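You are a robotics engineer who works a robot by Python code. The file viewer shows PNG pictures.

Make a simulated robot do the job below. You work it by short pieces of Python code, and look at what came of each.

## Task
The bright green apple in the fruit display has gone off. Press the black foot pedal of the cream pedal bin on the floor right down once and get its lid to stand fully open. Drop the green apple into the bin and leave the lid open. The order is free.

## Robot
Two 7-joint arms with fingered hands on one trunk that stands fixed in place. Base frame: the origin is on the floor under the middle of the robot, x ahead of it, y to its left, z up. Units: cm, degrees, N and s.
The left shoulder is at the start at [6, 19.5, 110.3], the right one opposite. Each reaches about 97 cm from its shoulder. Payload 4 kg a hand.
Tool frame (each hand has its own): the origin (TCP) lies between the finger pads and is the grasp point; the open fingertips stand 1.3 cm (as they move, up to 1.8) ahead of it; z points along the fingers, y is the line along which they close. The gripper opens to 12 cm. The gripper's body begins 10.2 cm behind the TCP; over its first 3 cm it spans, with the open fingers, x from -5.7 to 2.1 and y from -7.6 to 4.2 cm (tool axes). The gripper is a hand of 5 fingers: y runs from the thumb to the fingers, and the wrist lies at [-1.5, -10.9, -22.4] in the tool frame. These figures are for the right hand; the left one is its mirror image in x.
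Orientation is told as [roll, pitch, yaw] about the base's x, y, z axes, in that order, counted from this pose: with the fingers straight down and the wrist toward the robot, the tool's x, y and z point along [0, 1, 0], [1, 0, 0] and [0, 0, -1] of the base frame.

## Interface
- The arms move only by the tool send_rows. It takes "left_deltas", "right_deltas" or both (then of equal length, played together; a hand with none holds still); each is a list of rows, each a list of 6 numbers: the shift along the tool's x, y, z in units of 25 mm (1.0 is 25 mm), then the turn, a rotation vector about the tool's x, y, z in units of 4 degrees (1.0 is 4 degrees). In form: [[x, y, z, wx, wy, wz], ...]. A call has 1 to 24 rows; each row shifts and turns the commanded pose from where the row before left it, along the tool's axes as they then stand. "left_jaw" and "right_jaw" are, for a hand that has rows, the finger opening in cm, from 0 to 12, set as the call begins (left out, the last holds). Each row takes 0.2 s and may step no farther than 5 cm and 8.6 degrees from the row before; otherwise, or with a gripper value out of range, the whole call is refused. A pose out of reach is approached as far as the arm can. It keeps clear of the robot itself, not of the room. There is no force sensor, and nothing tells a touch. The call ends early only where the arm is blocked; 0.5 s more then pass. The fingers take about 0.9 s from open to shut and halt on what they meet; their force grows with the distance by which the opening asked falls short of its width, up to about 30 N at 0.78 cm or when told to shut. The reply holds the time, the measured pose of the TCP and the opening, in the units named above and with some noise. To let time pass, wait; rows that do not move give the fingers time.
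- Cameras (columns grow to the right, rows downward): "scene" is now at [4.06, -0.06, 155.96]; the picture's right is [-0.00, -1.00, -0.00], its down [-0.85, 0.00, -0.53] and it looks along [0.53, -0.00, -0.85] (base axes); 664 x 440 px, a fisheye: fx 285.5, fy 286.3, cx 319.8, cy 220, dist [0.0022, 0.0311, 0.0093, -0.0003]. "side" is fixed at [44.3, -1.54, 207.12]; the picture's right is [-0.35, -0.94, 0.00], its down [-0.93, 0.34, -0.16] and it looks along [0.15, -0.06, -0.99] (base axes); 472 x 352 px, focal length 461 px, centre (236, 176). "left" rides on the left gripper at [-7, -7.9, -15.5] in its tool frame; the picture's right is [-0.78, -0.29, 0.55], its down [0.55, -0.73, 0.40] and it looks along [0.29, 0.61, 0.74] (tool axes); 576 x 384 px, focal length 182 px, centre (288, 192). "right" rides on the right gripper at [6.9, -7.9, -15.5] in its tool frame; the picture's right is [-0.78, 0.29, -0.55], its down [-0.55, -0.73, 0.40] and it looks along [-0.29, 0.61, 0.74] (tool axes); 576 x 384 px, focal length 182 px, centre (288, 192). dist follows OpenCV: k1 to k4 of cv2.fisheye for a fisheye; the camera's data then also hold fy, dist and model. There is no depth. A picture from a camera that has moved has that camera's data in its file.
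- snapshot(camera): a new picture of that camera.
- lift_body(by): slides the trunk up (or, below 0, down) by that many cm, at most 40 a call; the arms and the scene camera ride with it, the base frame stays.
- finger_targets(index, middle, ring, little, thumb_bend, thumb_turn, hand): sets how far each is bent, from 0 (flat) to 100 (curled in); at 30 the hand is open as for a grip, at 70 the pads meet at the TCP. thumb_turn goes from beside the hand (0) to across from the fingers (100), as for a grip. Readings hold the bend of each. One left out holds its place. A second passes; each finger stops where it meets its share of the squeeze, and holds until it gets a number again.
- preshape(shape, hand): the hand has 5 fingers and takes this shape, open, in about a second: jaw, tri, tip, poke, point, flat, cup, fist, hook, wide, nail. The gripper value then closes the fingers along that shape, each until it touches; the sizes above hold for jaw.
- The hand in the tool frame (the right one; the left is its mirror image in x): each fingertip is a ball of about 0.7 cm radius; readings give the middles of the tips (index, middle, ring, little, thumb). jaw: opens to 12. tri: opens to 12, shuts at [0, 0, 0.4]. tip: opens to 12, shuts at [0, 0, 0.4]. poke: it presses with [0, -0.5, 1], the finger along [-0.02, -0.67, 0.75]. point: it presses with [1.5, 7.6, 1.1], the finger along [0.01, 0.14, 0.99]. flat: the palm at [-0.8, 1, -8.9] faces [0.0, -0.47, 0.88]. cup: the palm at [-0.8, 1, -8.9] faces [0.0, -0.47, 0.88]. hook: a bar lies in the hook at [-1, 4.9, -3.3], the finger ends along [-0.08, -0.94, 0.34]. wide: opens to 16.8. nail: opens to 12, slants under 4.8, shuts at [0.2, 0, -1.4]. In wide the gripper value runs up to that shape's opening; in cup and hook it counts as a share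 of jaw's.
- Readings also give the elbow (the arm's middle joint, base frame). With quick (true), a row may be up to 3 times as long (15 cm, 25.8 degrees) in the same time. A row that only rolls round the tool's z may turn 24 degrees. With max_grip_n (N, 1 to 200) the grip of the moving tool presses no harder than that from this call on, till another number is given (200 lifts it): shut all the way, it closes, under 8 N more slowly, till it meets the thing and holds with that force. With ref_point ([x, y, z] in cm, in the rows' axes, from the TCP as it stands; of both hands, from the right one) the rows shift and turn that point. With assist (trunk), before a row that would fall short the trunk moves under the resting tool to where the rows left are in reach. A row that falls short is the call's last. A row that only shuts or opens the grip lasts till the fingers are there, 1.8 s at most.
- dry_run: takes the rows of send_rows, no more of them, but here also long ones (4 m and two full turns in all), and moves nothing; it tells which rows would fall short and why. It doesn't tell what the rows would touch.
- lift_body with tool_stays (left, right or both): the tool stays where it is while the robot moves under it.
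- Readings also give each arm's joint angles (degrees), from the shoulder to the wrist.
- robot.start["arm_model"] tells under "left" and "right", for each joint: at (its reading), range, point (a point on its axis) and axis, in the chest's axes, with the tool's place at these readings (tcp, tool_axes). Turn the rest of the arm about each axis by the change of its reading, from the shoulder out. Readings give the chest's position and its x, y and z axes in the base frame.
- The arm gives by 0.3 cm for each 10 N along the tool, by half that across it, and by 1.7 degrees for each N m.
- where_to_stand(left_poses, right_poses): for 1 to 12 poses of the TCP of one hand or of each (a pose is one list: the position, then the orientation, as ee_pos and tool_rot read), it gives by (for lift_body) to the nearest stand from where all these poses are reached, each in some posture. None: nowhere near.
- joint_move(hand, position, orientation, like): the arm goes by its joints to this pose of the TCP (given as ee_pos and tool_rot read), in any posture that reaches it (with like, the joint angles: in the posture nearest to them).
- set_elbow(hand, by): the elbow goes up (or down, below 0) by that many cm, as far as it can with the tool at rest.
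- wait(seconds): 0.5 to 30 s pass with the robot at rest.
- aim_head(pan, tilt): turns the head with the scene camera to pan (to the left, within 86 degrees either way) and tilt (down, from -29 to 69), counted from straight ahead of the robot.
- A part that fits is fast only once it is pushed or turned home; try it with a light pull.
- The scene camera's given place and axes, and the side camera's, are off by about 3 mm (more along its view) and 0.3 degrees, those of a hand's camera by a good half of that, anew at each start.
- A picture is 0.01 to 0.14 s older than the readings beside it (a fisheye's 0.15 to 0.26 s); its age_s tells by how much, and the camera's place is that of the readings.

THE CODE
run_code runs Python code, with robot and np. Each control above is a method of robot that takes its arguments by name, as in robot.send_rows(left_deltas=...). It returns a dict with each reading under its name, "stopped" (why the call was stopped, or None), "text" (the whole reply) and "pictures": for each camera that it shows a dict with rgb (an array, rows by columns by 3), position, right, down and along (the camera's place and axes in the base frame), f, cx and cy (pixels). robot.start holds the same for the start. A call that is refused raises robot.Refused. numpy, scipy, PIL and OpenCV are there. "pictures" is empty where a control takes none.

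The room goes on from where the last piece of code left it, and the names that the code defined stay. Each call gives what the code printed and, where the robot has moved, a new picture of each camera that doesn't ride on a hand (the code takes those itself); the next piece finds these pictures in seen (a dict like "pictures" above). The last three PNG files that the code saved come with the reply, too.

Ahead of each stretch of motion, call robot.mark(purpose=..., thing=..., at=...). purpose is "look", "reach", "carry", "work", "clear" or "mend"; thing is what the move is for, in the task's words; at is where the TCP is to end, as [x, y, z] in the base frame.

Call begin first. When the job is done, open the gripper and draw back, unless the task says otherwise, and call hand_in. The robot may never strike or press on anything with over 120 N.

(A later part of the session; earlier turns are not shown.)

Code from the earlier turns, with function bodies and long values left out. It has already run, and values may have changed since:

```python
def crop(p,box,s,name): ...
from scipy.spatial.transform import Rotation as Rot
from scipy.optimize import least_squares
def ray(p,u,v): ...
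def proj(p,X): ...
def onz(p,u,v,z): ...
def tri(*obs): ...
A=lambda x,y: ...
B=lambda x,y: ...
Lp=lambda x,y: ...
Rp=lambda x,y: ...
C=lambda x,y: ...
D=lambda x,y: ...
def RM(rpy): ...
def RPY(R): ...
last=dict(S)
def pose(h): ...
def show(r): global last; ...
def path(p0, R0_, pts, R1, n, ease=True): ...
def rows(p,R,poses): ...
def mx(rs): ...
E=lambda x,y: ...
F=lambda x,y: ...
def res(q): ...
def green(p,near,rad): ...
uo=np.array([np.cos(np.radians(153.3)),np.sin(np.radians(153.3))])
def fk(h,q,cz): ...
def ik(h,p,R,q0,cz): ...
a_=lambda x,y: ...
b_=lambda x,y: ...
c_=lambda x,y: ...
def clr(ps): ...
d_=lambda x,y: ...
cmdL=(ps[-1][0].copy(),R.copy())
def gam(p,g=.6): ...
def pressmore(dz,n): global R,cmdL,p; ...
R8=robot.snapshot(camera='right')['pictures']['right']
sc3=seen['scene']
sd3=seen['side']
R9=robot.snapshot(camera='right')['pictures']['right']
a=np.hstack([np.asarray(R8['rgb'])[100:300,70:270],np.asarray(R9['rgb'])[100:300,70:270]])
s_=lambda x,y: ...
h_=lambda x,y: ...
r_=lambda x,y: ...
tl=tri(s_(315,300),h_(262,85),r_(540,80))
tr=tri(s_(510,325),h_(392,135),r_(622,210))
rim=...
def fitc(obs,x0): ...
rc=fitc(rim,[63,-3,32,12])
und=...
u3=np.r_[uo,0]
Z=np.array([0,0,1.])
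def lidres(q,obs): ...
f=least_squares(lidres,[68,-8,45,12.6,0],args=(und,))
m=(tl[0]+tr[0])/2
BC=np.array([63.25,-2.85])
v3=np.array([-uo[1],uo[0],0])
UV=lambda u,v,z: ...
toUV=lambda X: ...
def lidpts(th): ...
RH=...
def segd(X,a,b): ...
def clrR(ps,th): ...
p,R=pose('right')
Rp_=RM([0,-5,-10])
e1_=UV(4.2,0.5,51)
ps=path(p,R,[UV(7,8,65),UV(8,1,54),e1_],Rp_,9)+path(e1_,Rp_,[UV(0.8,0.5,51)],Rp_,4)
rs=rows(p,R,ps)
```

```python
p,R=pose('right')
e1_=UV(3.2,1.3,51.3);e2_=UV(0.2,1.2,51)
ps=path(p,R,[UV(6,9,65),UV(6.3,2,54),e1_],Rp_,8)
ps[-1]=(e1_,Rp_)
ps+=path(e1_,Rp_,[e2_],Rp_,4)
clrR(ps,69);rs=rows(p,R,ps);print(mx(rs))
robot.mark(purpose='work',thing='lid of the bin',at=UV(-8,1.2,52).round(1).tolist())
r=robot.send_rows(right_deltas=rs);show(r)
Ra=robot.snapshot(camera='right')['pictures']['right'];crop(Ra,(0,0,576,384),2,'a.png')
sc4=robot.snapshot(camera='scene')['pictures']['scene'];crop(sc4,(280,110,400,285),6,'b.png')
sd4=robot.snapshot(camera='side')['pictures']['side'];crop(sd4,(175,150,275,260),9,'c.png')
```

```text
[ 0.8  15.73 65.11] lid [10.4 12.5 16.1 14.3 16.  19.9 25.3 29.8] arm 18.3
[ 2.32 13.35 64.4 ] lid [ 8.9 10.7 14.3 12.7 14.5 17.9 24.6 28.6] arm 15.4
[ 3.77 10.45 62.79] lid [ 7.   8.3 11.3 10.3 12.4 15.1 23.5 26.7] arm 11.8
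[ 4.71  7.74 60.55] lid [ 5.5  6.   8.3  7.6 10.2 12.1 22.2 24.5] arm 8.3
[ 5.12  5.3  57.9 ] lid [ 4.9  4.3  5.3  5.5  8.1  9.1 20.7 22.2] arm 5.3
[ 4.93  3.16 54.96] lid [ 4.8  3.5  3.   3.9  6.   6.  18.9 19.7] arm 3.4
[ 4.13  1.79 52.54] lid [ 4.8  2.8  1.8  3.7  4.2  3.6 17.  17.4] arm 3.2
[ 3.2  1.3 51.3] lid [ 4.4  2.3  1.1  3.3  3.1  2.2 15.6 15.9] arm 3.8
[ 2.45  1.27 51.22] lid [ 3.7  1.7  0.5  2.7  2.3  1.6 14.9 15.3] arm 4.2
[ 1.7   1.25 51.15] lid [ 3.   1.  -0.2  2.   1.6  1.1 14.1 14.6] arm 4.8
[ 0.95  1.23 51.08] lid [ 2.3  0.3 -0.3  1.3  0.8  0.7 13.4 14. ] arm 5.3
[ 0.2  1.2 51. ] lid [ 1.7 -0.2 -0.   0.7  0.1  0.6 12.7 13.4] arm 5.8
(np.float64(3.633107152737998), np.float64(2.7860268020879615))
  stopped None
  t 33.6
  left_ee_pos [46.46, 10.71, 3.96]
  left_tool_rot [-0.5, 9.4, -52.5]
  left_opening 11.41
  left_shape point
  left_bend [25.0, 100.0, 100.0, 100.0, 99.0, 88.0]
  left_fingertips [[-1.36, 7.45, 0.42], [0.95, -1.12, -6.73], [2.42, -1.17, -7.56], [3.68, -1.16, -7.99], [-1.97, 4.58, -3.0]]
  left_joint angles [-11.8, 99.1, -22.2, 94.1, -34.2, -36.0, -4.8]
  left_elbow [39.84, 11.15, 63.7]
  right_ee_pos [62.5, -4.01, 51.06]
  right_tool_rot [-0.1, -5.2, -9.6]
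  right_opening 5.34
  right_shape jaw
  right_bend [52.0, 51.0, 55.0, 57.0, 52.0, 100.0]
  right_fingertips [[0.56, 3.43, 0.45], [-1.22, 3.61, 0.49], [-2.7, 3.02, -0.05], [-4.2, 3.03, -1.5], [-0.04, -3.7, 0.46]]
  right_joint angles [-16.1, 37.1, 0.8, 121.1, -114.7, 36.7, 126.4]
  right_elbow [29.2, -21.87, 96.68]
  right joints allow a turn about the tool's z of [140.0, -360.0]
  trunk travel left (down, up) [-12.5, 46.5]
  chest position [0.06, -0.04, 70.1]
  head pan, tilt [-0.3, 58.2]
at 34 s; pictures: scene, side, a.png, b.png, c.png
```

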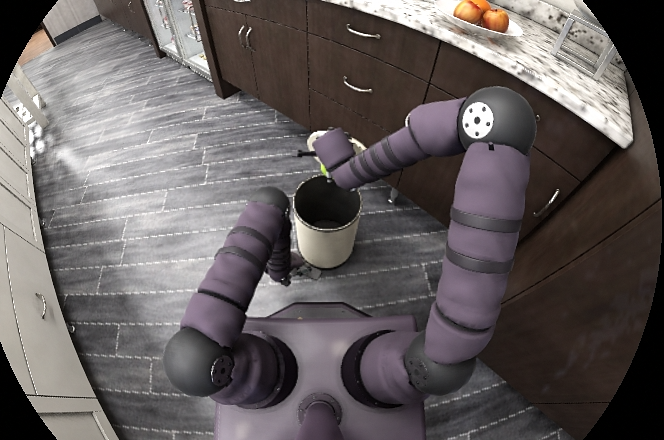

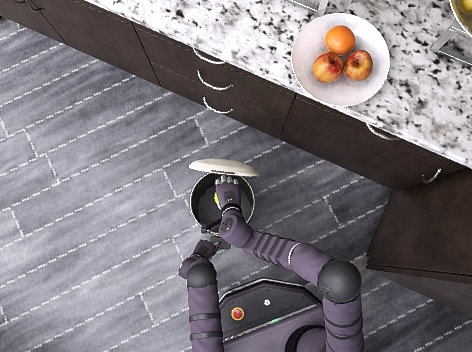

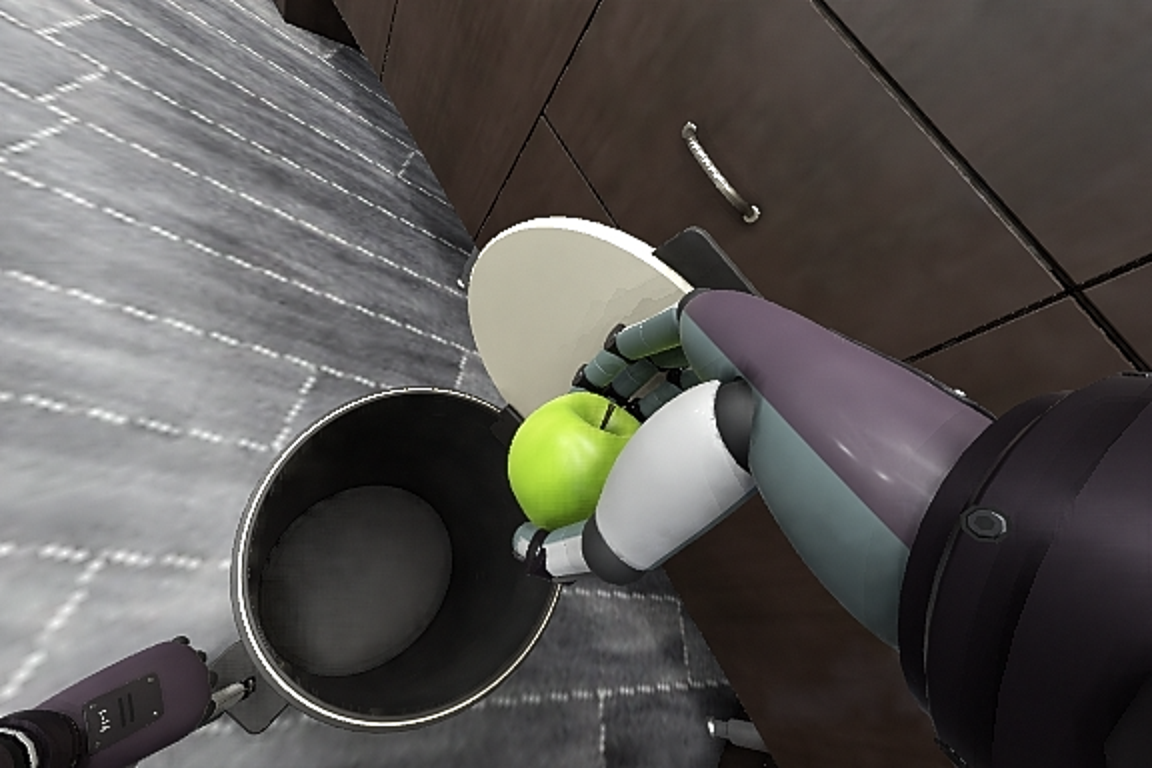

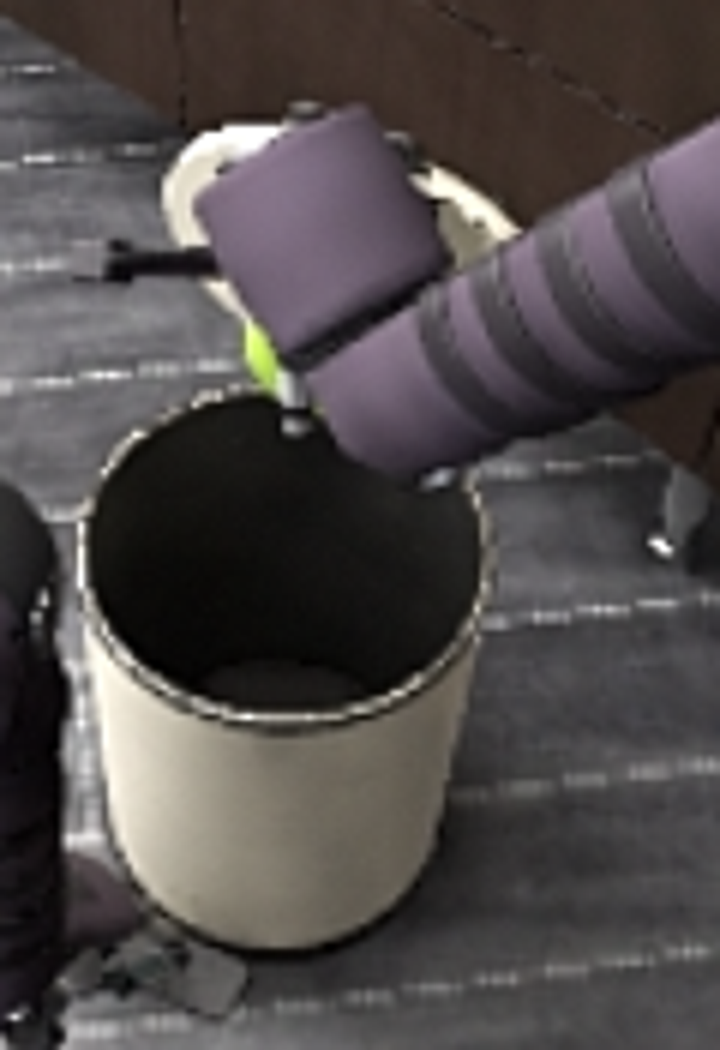

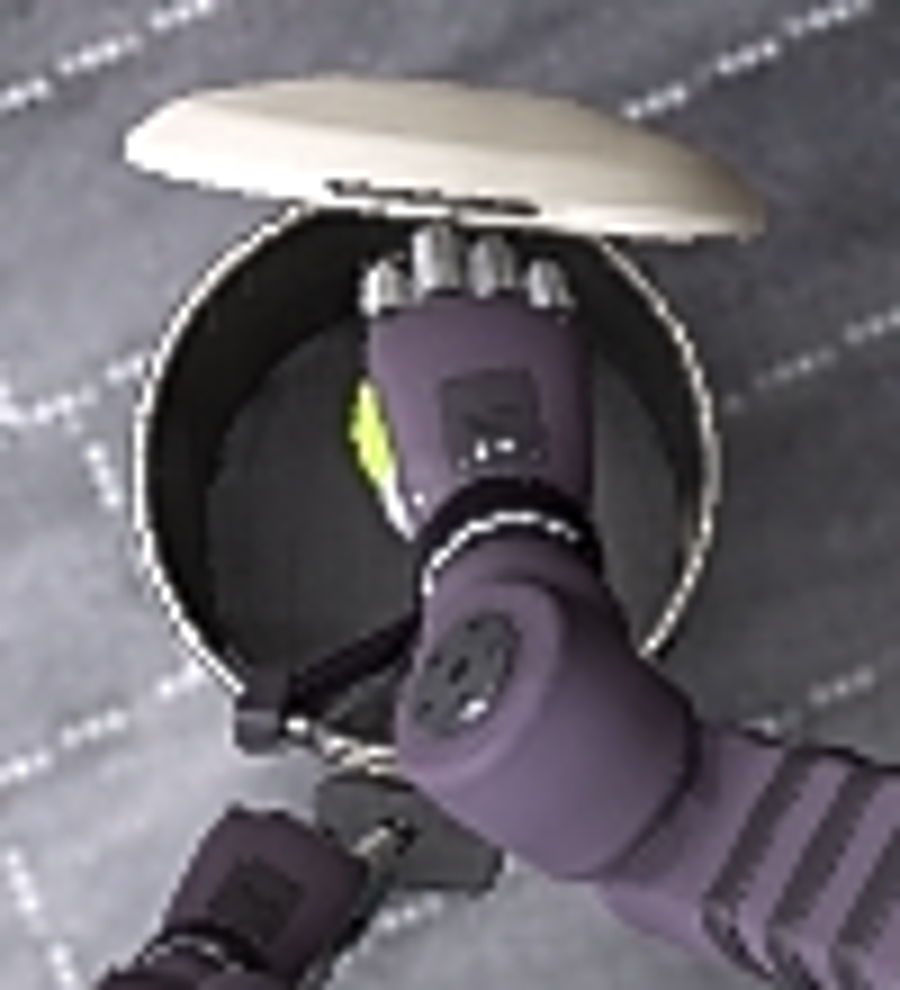

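```python
def tabpt(th,w,s=27.0,k=1.1):
    th=np.radians(th);e1=u3*np.cos(th)+Z*np.sin(th);n=-u3*np.sin(th)+Z*np.cos(th);return UV(-12.45,0,33.75)+e1*s+v3*w+n*k
def tabang(o,w):
    T=np.arange(40,130,.25);e=[np.linalg.norm(proj(o[0],tabpt(t,w))-np.array(o[1:])) for t in T];return T[np.argmin(e)],round(min(e),1)
s4=lambda p,x,y:(p,175+x/9-.5,150+y/9-.5)
print('before',tabang(s_(315,297),-3.4),tabang(s_(512,322),3.4))
print('now',tabang(s4(sd4,328,185),-3.4),tabang(s4(sd4,538,210),3.4),tabang((Ra,347,112),-3.4))
p,R=pose('right')
rs=rows(p,R,path(p,R,[UV(-4.4,1.2,51.6)],Rp_,6))
r=robot.send_rows(right_deltas=rs);show(r)
def looks():
    global Ra,sd4
    Ra=robot.snapshot(camera='right')['pictures']['right'];crop(Ra,(0,0,576,384),2,'a.png')
    sd4=robot.snapshot(camera='side')['pictures']['side'];crop(sd4,(175,130,275,260),8,'c.png')
looks()
```

```text
before (np.float64(67.5), np.float64(0.6)) (np.float64(67.25), np.float64(0.5))
now (np.float64(76.25), np.float64(0.5)) (np.float64(76.0), np.float64(2.0)) (np.float64(125.75), np.float64(0.2))
  stopped None
  t 35.4
  left_ee_pos [46.46, 10.91, 4.04]
  left_tool_rot [-0.5, 9.5, -52.5]
  left_opening 0.0
  left_shape point
  left_bend [25.0, 100.0, 100.0, 100.0, 99.0, 88.0]
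  left_fingertips [[-1.5, 7.48, 0.43], [0.95, -1.12, -6.73], [2.42, -1.17, -7.56], [3.68, -1.16, -7.99], [-1.97, 4.58, -3.0]]
  left_joint angles [-11.7, 99.3, -22.2, 93.8, -34.2, -36.0, -4.8]
  left_elbow [39.84, 11.15, 63.7]
  right_ee_pos [66.9, -5.89, 51.61]
  right_tool_rot [-0.1, -5.1, -10.2]
  right_opening 5.28
  right_shape jaw
  right_bend [52.0, 51.0, 55.0, 57.0, 52.0, 100.0]
  right_fingertips [[0.78, 3.31, 0.43], [-1.11, 3.55, 0.46], [-2.7, 3.02, -0.05], [-4.2, 3.03, -1.5], [-0.16, -3.65, 0.42]]
  right_joint angles [-15.2, 39.5, -1.2, 113.8, -110.7, 33.0, 119.9]
  right_elbow [30.42, -21.74, 95.85]
  right joints allow a turn about the tool's z of [130.0, -360.0]
  trunk travel left (down, up) [-12.5, 46.5]
  chest position [0.07, -0.07, 70.32]
  head pan, tilt [-0.3, 58.2]
at 35 s; pictures: scene, side, a.png, c.png
```

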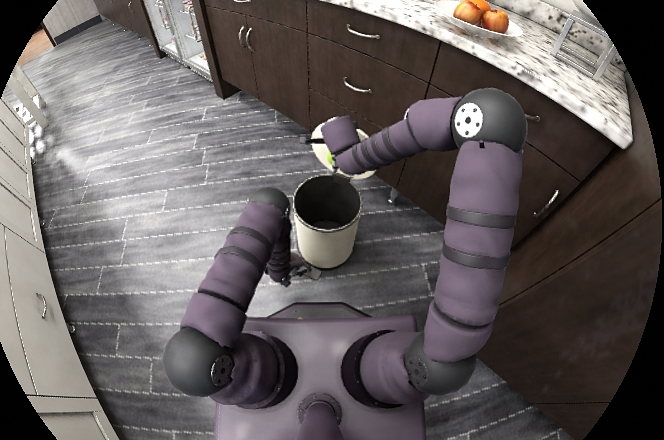

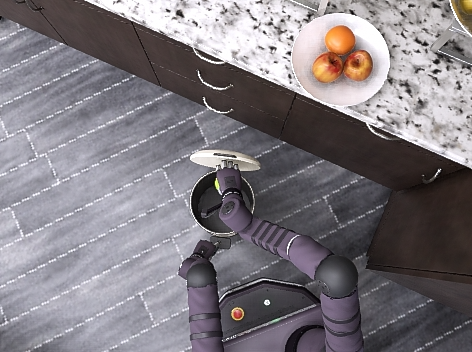

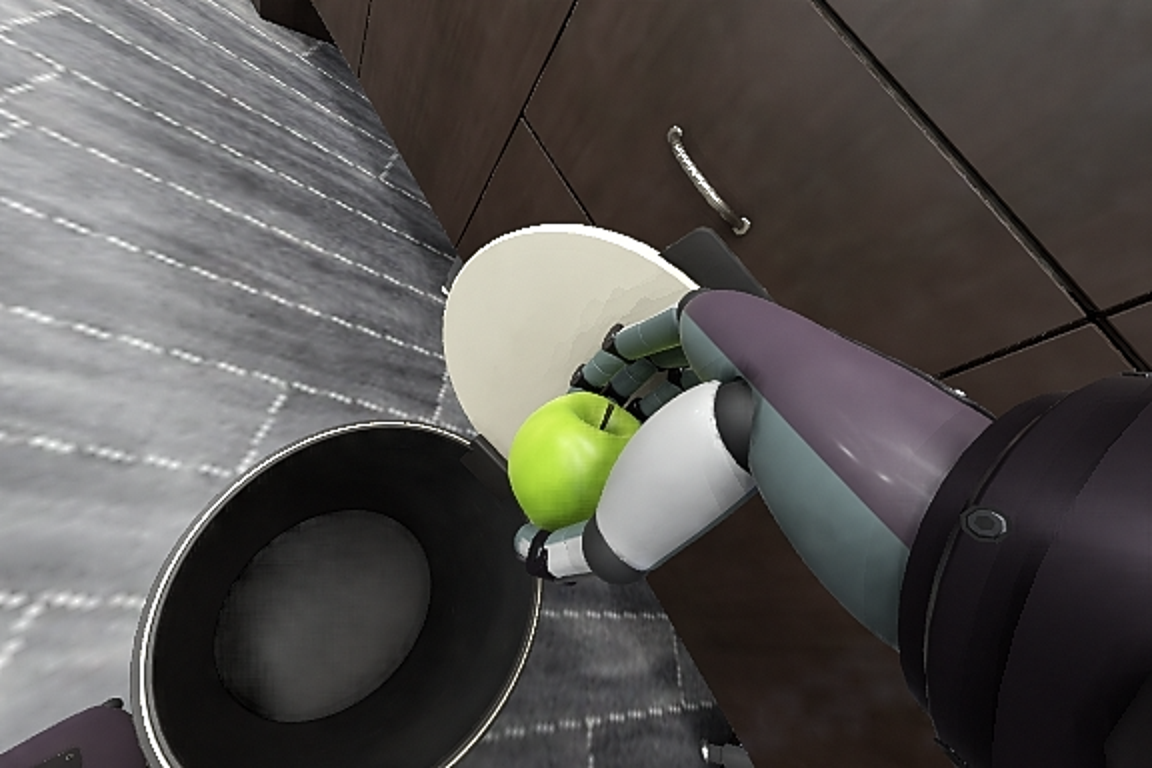

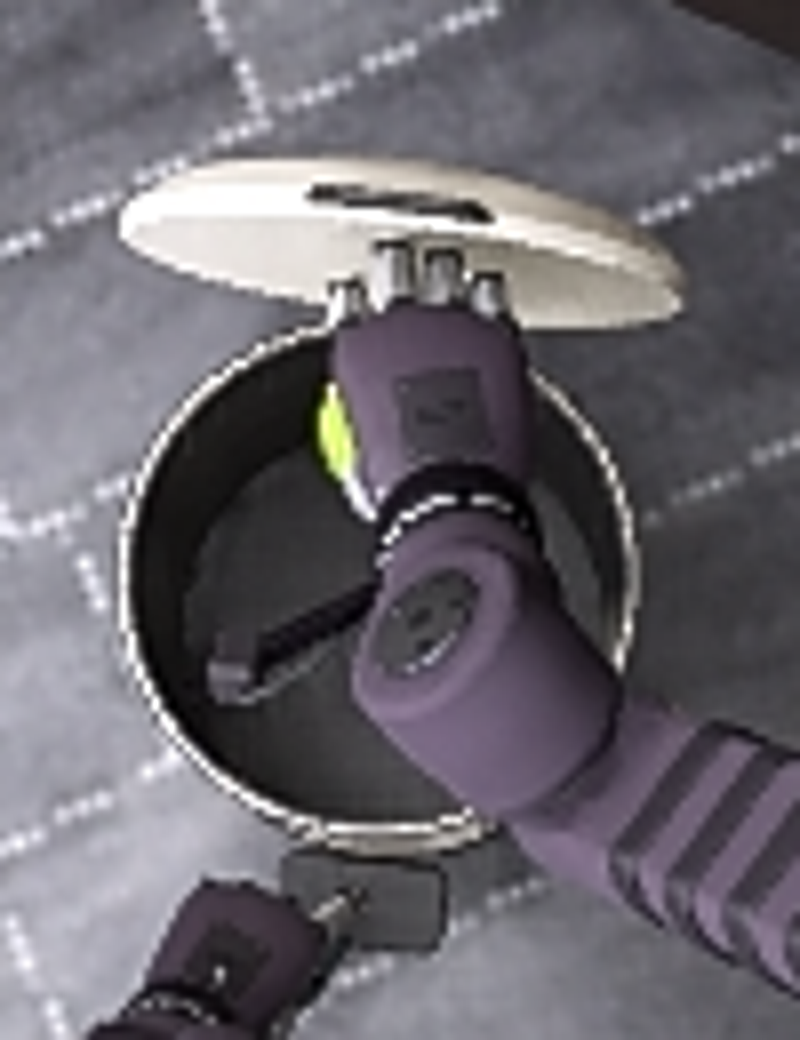

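```python
s5=lambda p,x,y:(p,175+x/8-.5,130+y/8-.5)
print('now',tabang(s5(sd4,308,188),-3.4),tabang(s5(sd4,492,212),3.4))
sd5=sd4
p,R=pose('right')
rs=rows(p,R,path(p,R,[UV(-7.0,1.2,51.6)],Rp_,5))
r=robot.send_rows(right_deltas=rs);show(r);looks()
```

```text
now (np.float64(88.0), np.float64(0.4)) (np.float64(87.75), np.float64(1.9))
  stopped None
  t 36.9
  left_ee_pos [46.46, 10.9, 4.04]
  left_tool_rot [-0.5, 9.5, -52.5]
  left_opening 0.0
  left_shape point
  left_bend [25.0, 100.0, 100.0, 100.0, 99.0, 88.0]
  left_fingertips [[-1.5, 7.48, 0.43], [0.95, -1.12, -6.73], [2.42, -1.17, -7.56], [3.68, -1.16, -7.99], [-1.97, 4.58, -3.0]]
  left_joint angles [-11.7, 99.3, -22.2, 93.8, -34.2, -35.9, -4.8]
  left_elbow [39.84, 11.15, 63.7]
  right_ee_pos [68.58, -6.77, 51.44]
  right_tool_rot [0.1, -5.1, -10.1]
  right_opening 5.2
  right_shape jaw
  right_bend [52.0, 51.0, 55.0, 57.0, 52.0, 100.0]
  right_fingertips [[0.59, 3.29, 0.45], [-1.12, 3.55, 0.53], [-2.75, 3.02, 0.05], [-4.2, 3.03, -1.5], [0.05, -3.71, 0.45]]
  right_joint angles [-13.9, 40.9, -1.7, 110.7, -110.2, 31.2, 117.8]
  right_elbow [31.16, -22.08, 95.16]
  right joints allow a turn about the tool's z of [130.0, -160.0]
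  trunk travel left (down, up) [-12.5, 46.5]
  chest position [0.03, -0.06, 70.31]
  head pan, tilt [-0.3, 58.2]
at 37 s; pictures: scene, side, a.png, c.png
```

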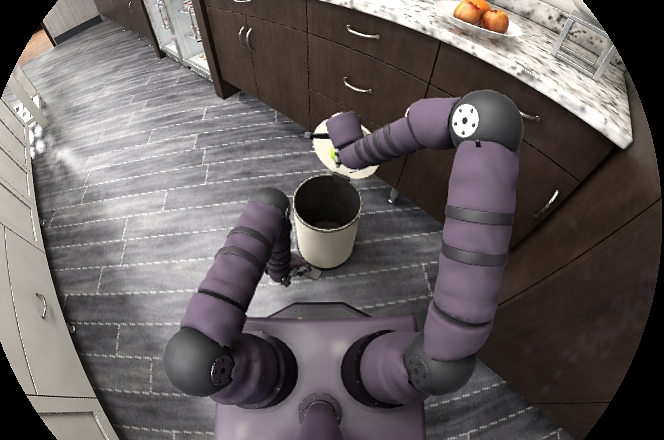

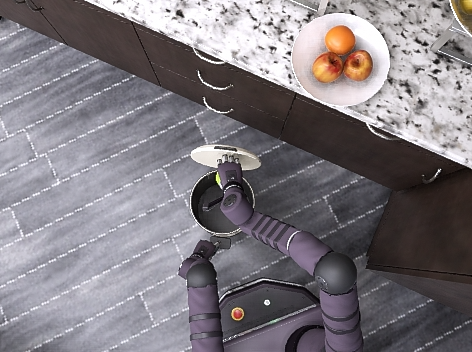

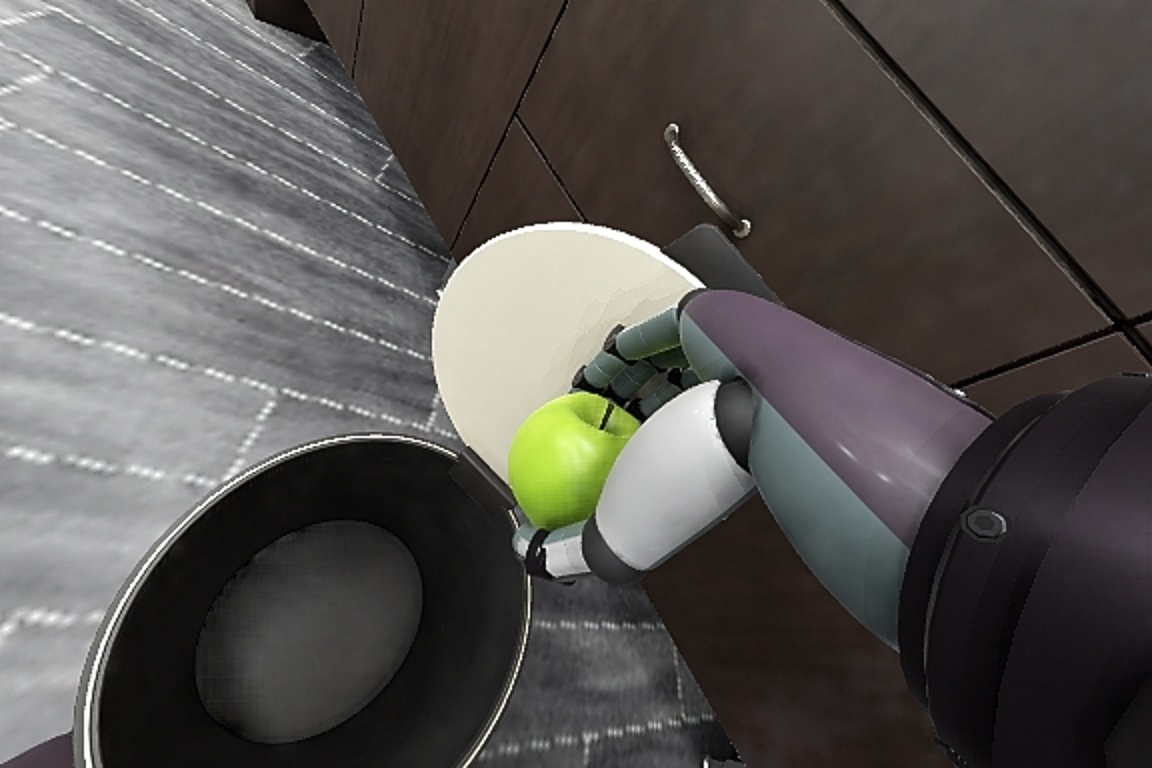

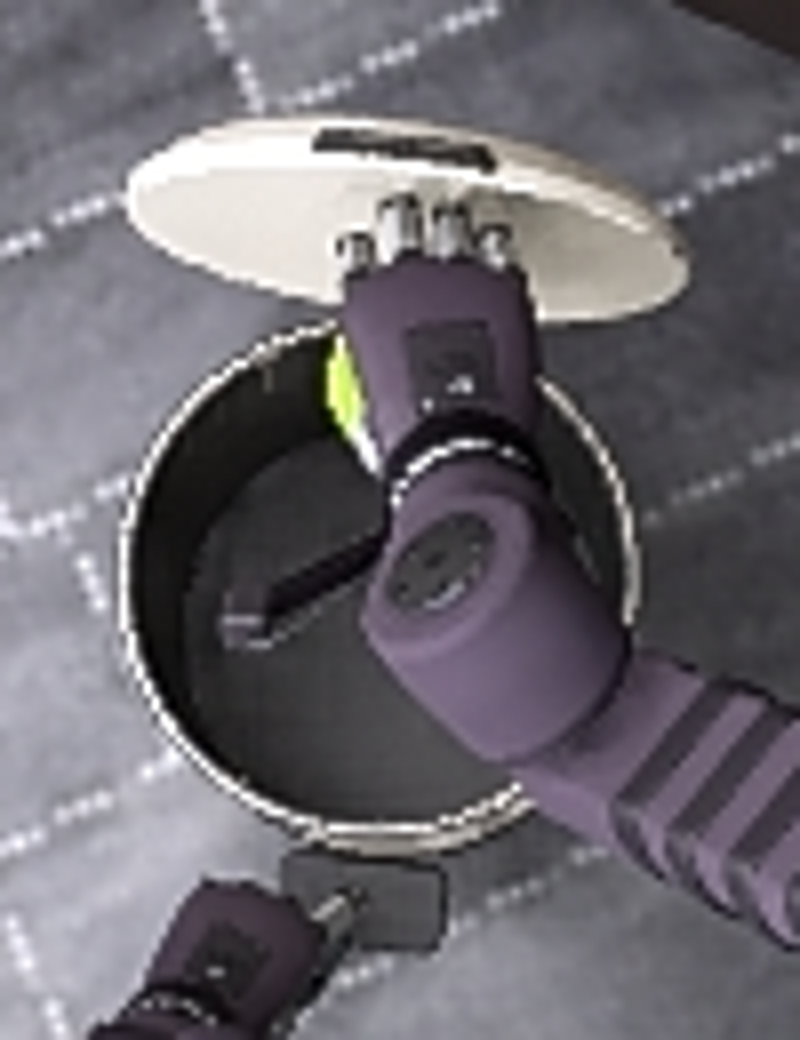

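```python
print('now',tabang(s5(sd4,314,135),-3.4),tabang(s5(sd4,495,158),3.4))
p,R=pose('right');print(toUV(p))
rs=rows(p,R,path(p,R,[p-u3*2.0],R,4))
r=robot.send_rows(right_deltas=rs);show(r);looks();print(toUV(pose('right')[0]))
```

```text
now (np.float64(92.75), np.float64(0.4)) (np.float64(92.5), np.float64(1.5))
[-6.52  1.11 51.44]
  stopped None
  t 38.4
  left_ee_pos [46.78, 10.19, 3.49]
  left_tool_rot [-0.3, 10.3, -52.5]
  left_opening 0.0
  left_shape point
  left_bend [15.0, 100.0, 100.0, 100.0, 99.0, 88.0]
  left_fingertips [[-1.49, 9.23, -0.37], [0.95, -1.12, -6.73], [2.42, -1.17, -7.56], [3.68, -1.16, -7.99], [-1.97, 4.58, -3.0]]
  left_joint angles [-12.4, 100.1, -22.0, 92.3, -33.6, -34.4, -4.3]
  left_elbow [39.53, 10.54, 63.22]
  right_ee_pos [70.48, -7.22, 51.39]
  right_tool_rot [0.1, -5.7, -9.5]
  right_opening 5.08
  right_shape jaw
  right_bend [52.0, 51.0, 55.0, 57.0, 52.0, 100.0]
  right_fingertips [[0.59, 3.29, 0.45], [-0.99, 3.42, 0.56], [-2.75, 3.02, 0.05], [-4.2, 3.03, -1.5], [0.05, -3.71, 0.45]]
  right_joint angles [-13.2, 42.2, -2.1, 107.7, -110.1, 29.9, 116.0]
  right_elbow [31.64, -21.96, 94.7]
  right joints allow a turn about the tool's z of [120.0, -140.0]
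  trunk travel left (down, up) [-12.5, 46.5]
  chest position [0.07, -0.05, 70.31]
  head pan, tilt [-0.3, 58.2]
[-8.42  0.66 51.39]
at 39 s; pictures: scene, side, a.png, c.png
```

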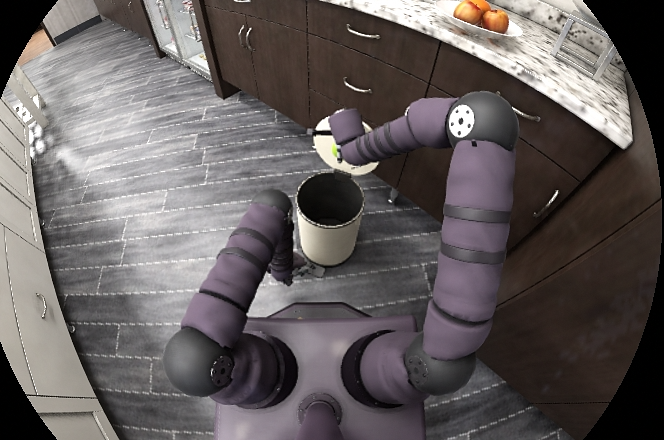

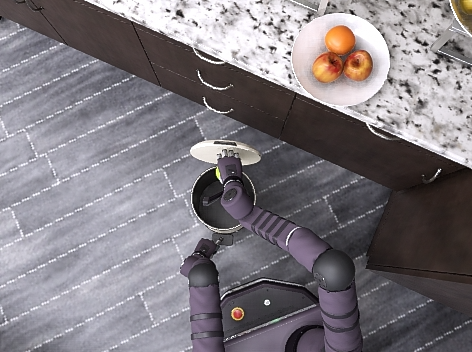

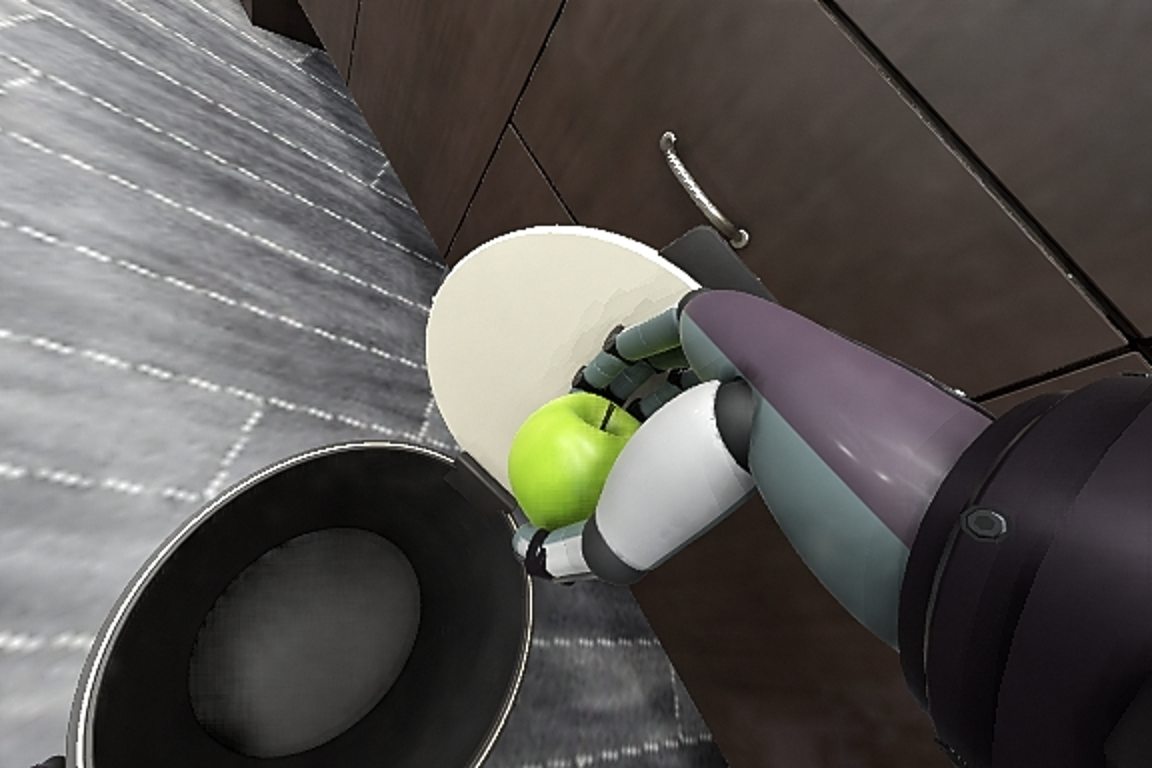

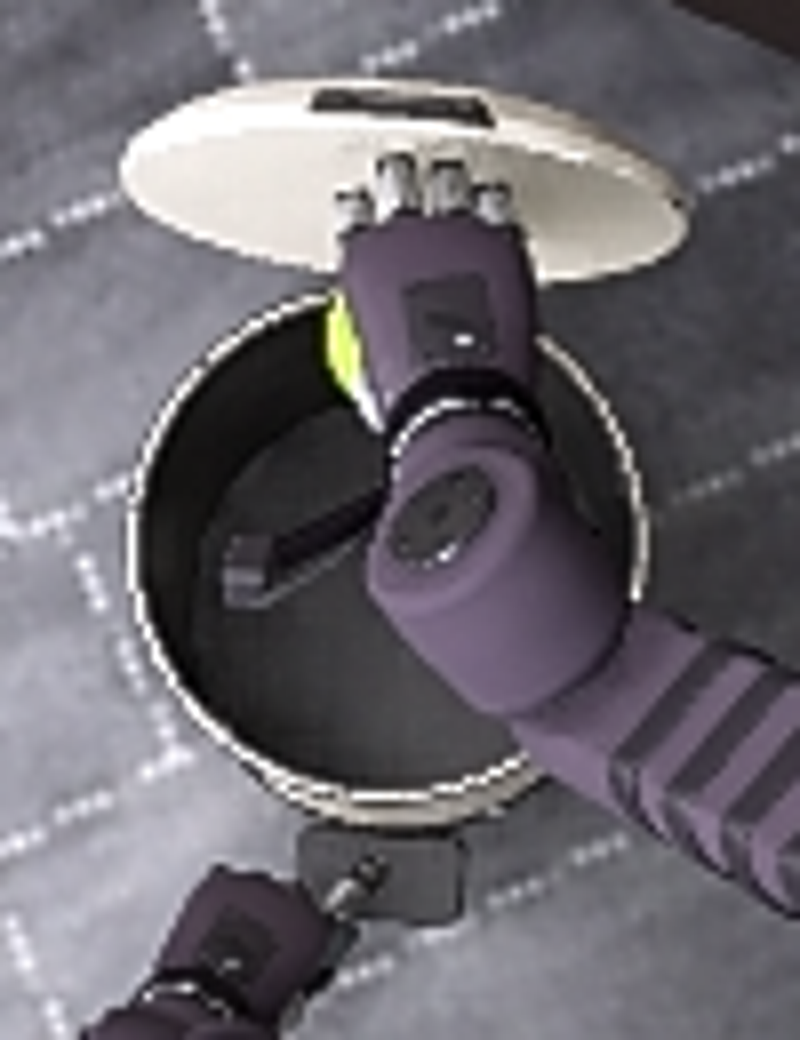

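```python
rim2=[s5(sd4,*a) for a in[(133,540),(165,405),(290,305),(600,395),(645,535),(520,760),(390,797),(260,762),(165,670)]]
f=least_squares(lambda q:[np.hypot(*(onz(*o,33.85)[:2]-q[:2]))-q[2] for o in rim2],[64,-3,12]);print(f.x,np.abs(f.fun).max())
BC2=f.x[:2]
p,R=pose('right');Dp=np.r_[BC2+uo*0.3,29.0];Rd=RM([0,0,-8])
psR=path(p,R,[np.r_[BC2+uo*0.5,50.5],np.r_[BC2+uo*0.5,42],Dp],Rd,16)
pl,Rl_=pose('left')
up=pl+np.r_[uo*0.5,4.6]
Le=np.array([49,28,40.]);RLe=RM([0,5,-25])
psL=[(pl+(up-pl)*a,Rl_) for a in(.2,.45,.72,1)]+path(up,Rl_,[up+[-2,3,8],[43,24,26],Le],RLe,12,ease=True)
# the left's commanded pose lies about 1 cm under the measured one: start its rows from there
psL2=[(q+(cmdL[0]-pl)*max(0,1-(i+1)/4),Q) for i,(q,Q) in enumerate(psL)]
psL2=[(q,cmdL[1]@Rot.from_rotvec(Rot.from_matrix(cmdL[1].T@RLe).as_rotvec()*max(0,(i-3)/12)).as_matrix()) for i,(q,Q) in enumerate(psL2)]
rl=rows(*cmdL,psL2);rr=rows(p,R,psR);print(mx(rl),mx(rr))
clr(psL2[::2])
d=robot.dry_run(left_deltas=rl,right_deltas=rr)['text'];print(d)
```

```text
[64.78 -3.87 12.17] 0.18718009627398224
(np.float64(3.5512222037602403), np.float64(2.3878864603790793)) (np.float64(1.7650202938862891), np.float64(0.4064475172712778))
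[46.24 10.74  3.76] [ 1.5  1.6  3.   1.9  4.7 12.   6.7  4.6]
[46.31 10.52  6.59] [ 1.3  1.4  2.8  1.7  4.5 11.9  3.8  4.4]
[45.99 11.02  9.53] [ 1.6  1.8  3.3  2.6  5.3 12.4  4.8  5.3]
[45.   14.19 14.98] [ 3.8  4.2  5.9  6.3  8.8 12.1  8.7  6.1]
[44.65 18.19 20.84] [ 6.6  7.   8.9 10.5 12.8 14.5 13.9  9.8]
[45.12 22.03 26.79] [ 9.3  9.8  8.9 11.6 16.3 17.3 19.5 14.2]
[46.46 25.33 32.92] [ 8.9  9.5 11.5 15.2 16.5 20.8 24.8 19. ]
[48.41 27.57 38.58] [10.6 12.  15.1 19.2 18.9 24.1 29.3 23.4]
every row is in reach
left fingertips at the last pose, as now bent (base frame): [[56.4, 22.8, 39.6], [48.8, 28.9, 47.0], [49.3, 30.3, 47.7], [50.0, 31.5, 48.2], [52.5, 24.0, 42.7]]
right fingertips at the last pose, as now bent (base frame): [[67.7, -4.2, 28.7], [67.6, -5.9, 28.5], [66.9, -7.5, 29.1], [66.7, -8.9, 30.6], [60.7, -3.8, 28.9]]
at 39 s; pictures: scene, side
```

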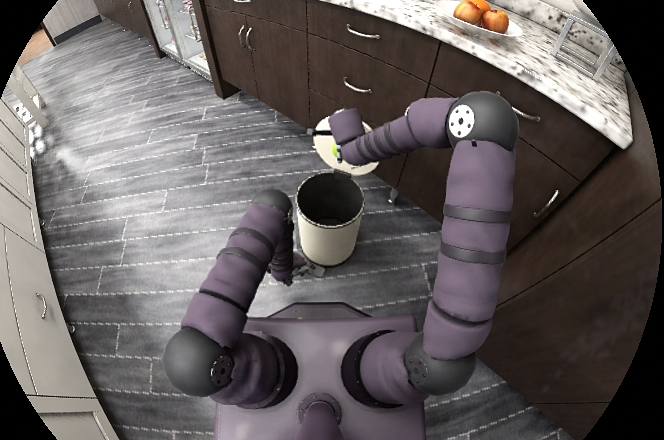

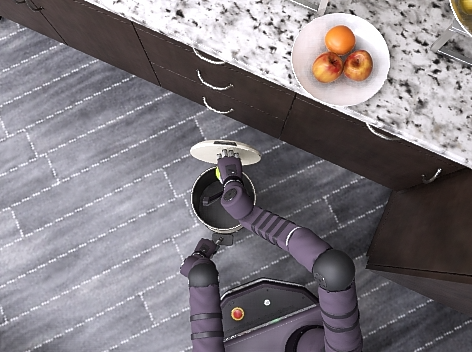

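```python
robot.mark(purpose='carry',thing='green apple',at=Dp.round(1).tolist())
r=robot.send_rows(left_deltas=rl,right_deltas=rr);show(r);looks()
La=robot.snapshot(camera='left')['pictures']['left'];crop(La,(0,0,576,384),2,'b.png')
```

```text
stopped None
  t 42.5
  left_ee_pos [49.0, 27.73, 40.01]
  left_tool_rot [0.1, 5.0, -25.2]
  left_opening 0.0
  left_shape point
  left_bend [25.0, 100.0, 100.0, 100.0, 99.0, 88.0]
  left_fingertips [[-1.53, 7.43, 0.49], [0.95, -1.12, -6.73], [2.42, -1.17, -7.56], [3.68, -1.16, -7.99], [-1.97, 4.58, -3.0]]
  left_joint angles [-13.8, 34.6, -34.1, 135.6, -50.3, -24.9, 12.1]
  left_elbow [28.3, 25.75, 96.69]
  right_ee_pos [64.53, -4.27, 29.12]
  right_tool_rot [0.0, 0.7, -8.9]
  right_opening 5.18
  right_shape jaw
  right_bend [52.0, 51.0, 55.0, 57.0, 52.0, 100.0]
  right_fingertips [[0.56, 3.32, 0.62], [-1.11, 3.49, 0.5], [-2.74, 3.04, 0.14], [-4.2, 3.03, -1.5], [0.0, -3.61, 0.44]]
  right_joint angles [-4.0, 66.2, 0.0, 103.7, -136.7, 35.7, 140.6]
  right_elbow [39.66, -20.7, 81.18]
  left joints allow a turn about the tool's z of [300.0, -240.0]
  right joints allow a turn about the tool's z of [120.0, -150.0]
  trunk travel left (down, up) [-12.5, 46.5]
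  chest position [0.1, -0.05, 70.2]
  head pan, tilt [-0.3, 58.2]
at 42 s; pictures: scene, side, a.png, c.png, b.png
```

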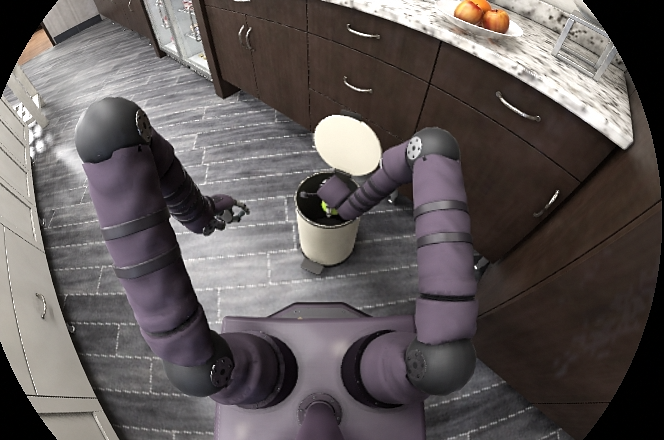

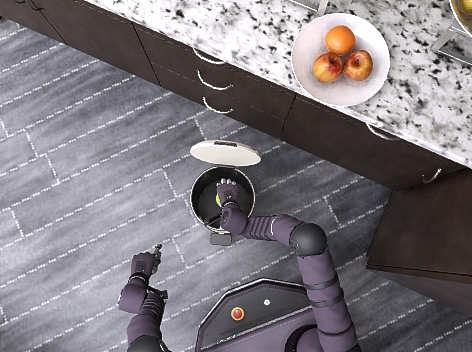

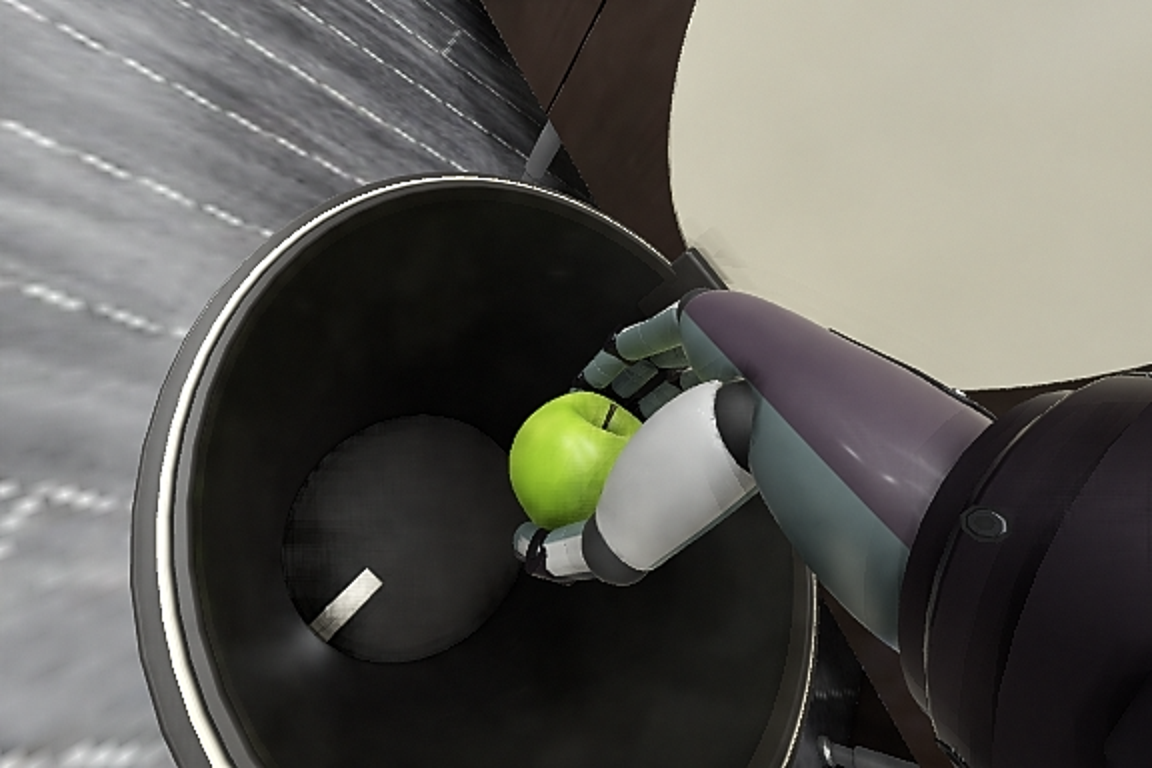

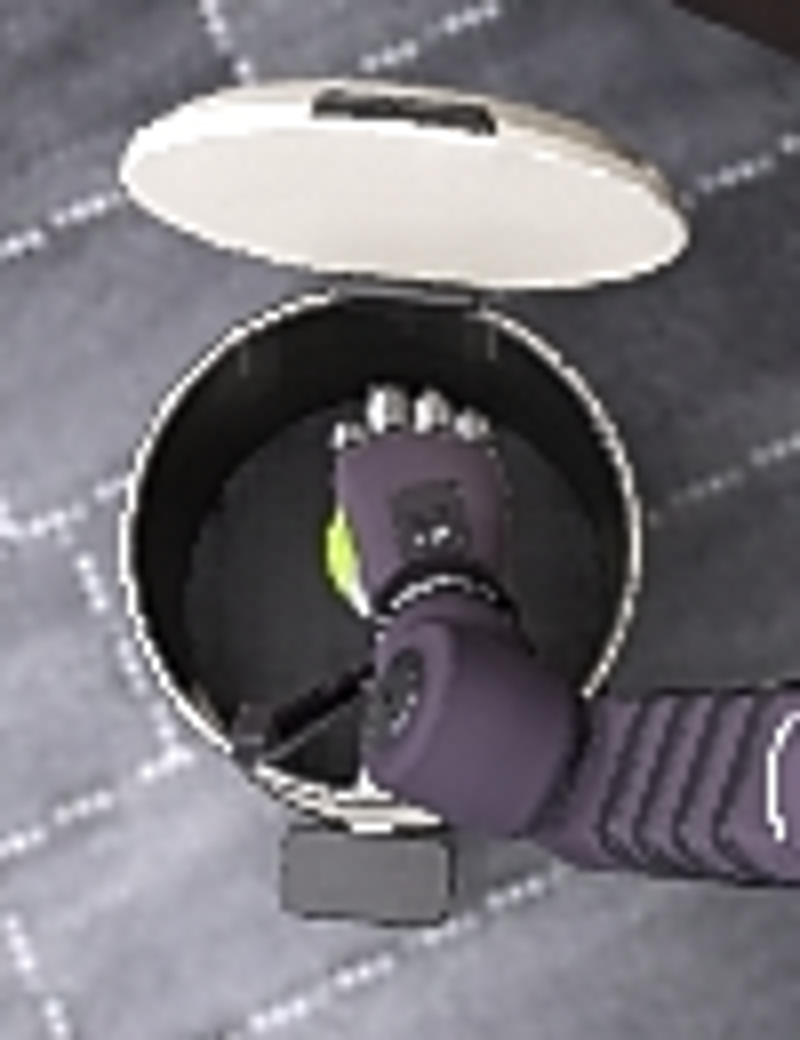

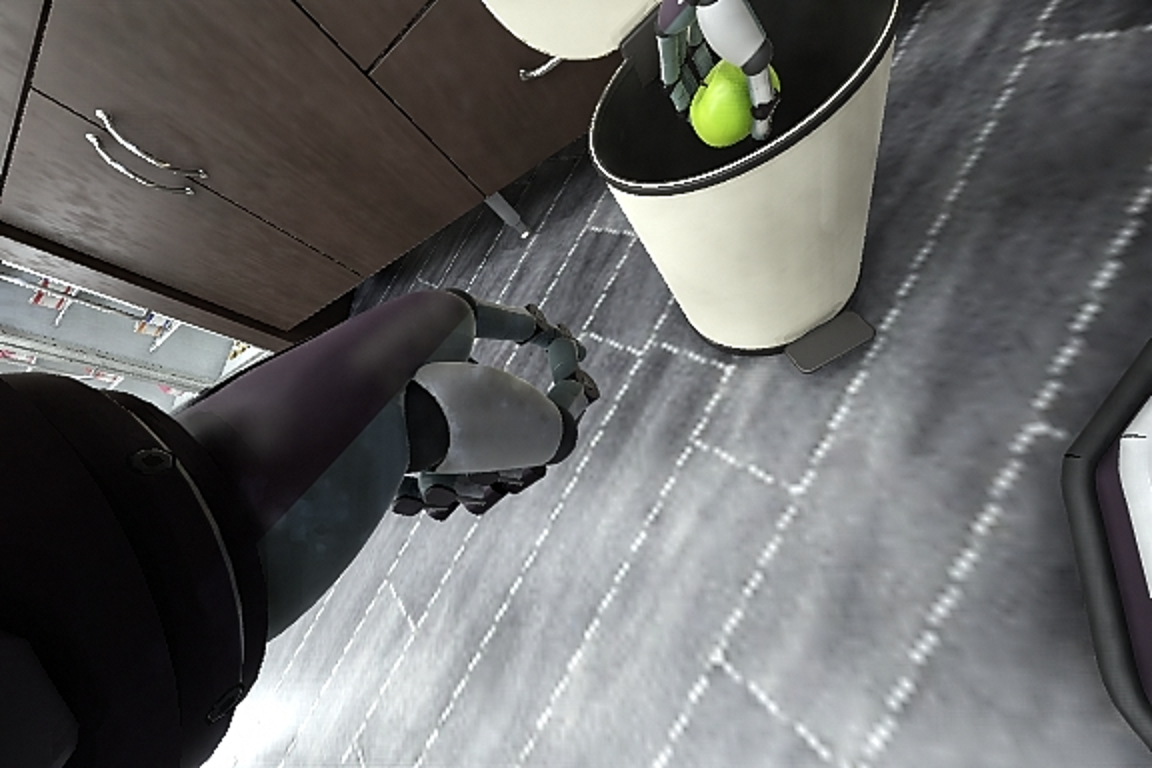

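```python
p,R=pose('right')
Re=np.array([52,-18,62.]);RRe=RM([0,0,5])
robot.mark(purpose='clear',thing='green apple',at=Re.tolist())
ps=[(p,R)]*3+path(p,R,[p+[0,0,17],p+[-5,-3,27],Re],RRe,13)
rs=rows(p,R,ps);print(mx(rs));print(np.array([q for q,_ in ps]))
d=robot.dry_run(right_deltas=rs)['text'];print(d)
if d.startswith('every'):
    r=robot.send_rows(right_deltas=rs,right_jaw=10,max_grip_n=200)
    r=robot.preshape(shape='jaw',hand='left');show(r);looks()
    La=robot.snapshot(camera='left')['pictures']['left'];crop(La,(0,0,576,384),2,'b.png')
```

```text
(np.float64(3.5149372527202356), np.float64(1.2102198534260877))
[[ 64.53  -4.27  29.12]
 [ 64.53  -4.27  29.12]
 [ 64.53  -4.27  29.12]
 [ 64.52  -4.28  30.7 ]
 [ 64.41  -4.35  33.51]
 [ 64.13  -4.54  37.01]
 [ 63.65  -4.89  40.47]
 [ 62.96  -5.44  43.87]
 [ 62.03  -6.24  47.17]
 [ 60.85  -7.34  50.29]
 [ 59.45  -8.76  53.18]
 [ 57.85 -10.5   55.78]
 [ 56.12 -12.55  58.05]
 [ 54.3  -14.85  59.99]
 [ 52.83 -16.83  61.33]
 [ 52.   -18.    62.  ]]
every row is in reach
right fingertips at the last pose, as now bent (base frame): [[55.2, -17.3, 61.5], [55.5, -19.0, 61.6], [55.2, -20.6, 62.0], [55.3, -22.1, 63.6], [48.4, -18.5, 61.7]]
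  stopped None
  t 48.0
  left_ee_pos [49.01, 27.7, 40.01]
  left_tool_rot [0.1, 5.0, -25.2]
  left_opening 11.2
  left_shape jaw
  left_bend [30.0, 33.0, 38.0, 37.0, 33.0, 96.0]
  left_fingertips [[-0.59, 6.76, 0.42], [1.07, 6.32, 0.45], [2.61, 5.53, 0.09], [4.52, 5.76, -1.19], [-0.12, -6.18, 0.31]]
  left_joint angles [-13.6, 34.8, -34.0, 135.5, -50.4, -24.9, 12.1]
  left_elbow [28.41, 25.92, 96.98]
  right_ee_pos [52.17, -18.31, 62.13]
  right_tool_rot [0.4, 0.0, 5.3]
  right_opening 9.74
  right_shape jaw
  right_bend [37.0, 37.0, 36.0, 37.0, 38.0, 98.0]
  right_fingertips [[0.67, 5.79, 0.53], [-1.09, 5.71, 0.46], [-2.67, 5.75, 0.02], [-4.17, 6.15, -1.51], [0.03, -5.81, 0.32]]
  right_joint angles [-15.7, 2.7, -8.8, 138.6, -82.0, 16.5, 71.4]
  right_elbow [11.36, -30.59, 103.45]
  trunk travel left (down, up) [-12.5, 46.5]
  chest position [0.08, -0.03, 70.31]
  head pan, tilt [-0.3, 58.2]
at 49 s; pictures: scene, side, a.png, c.png, b.png
```

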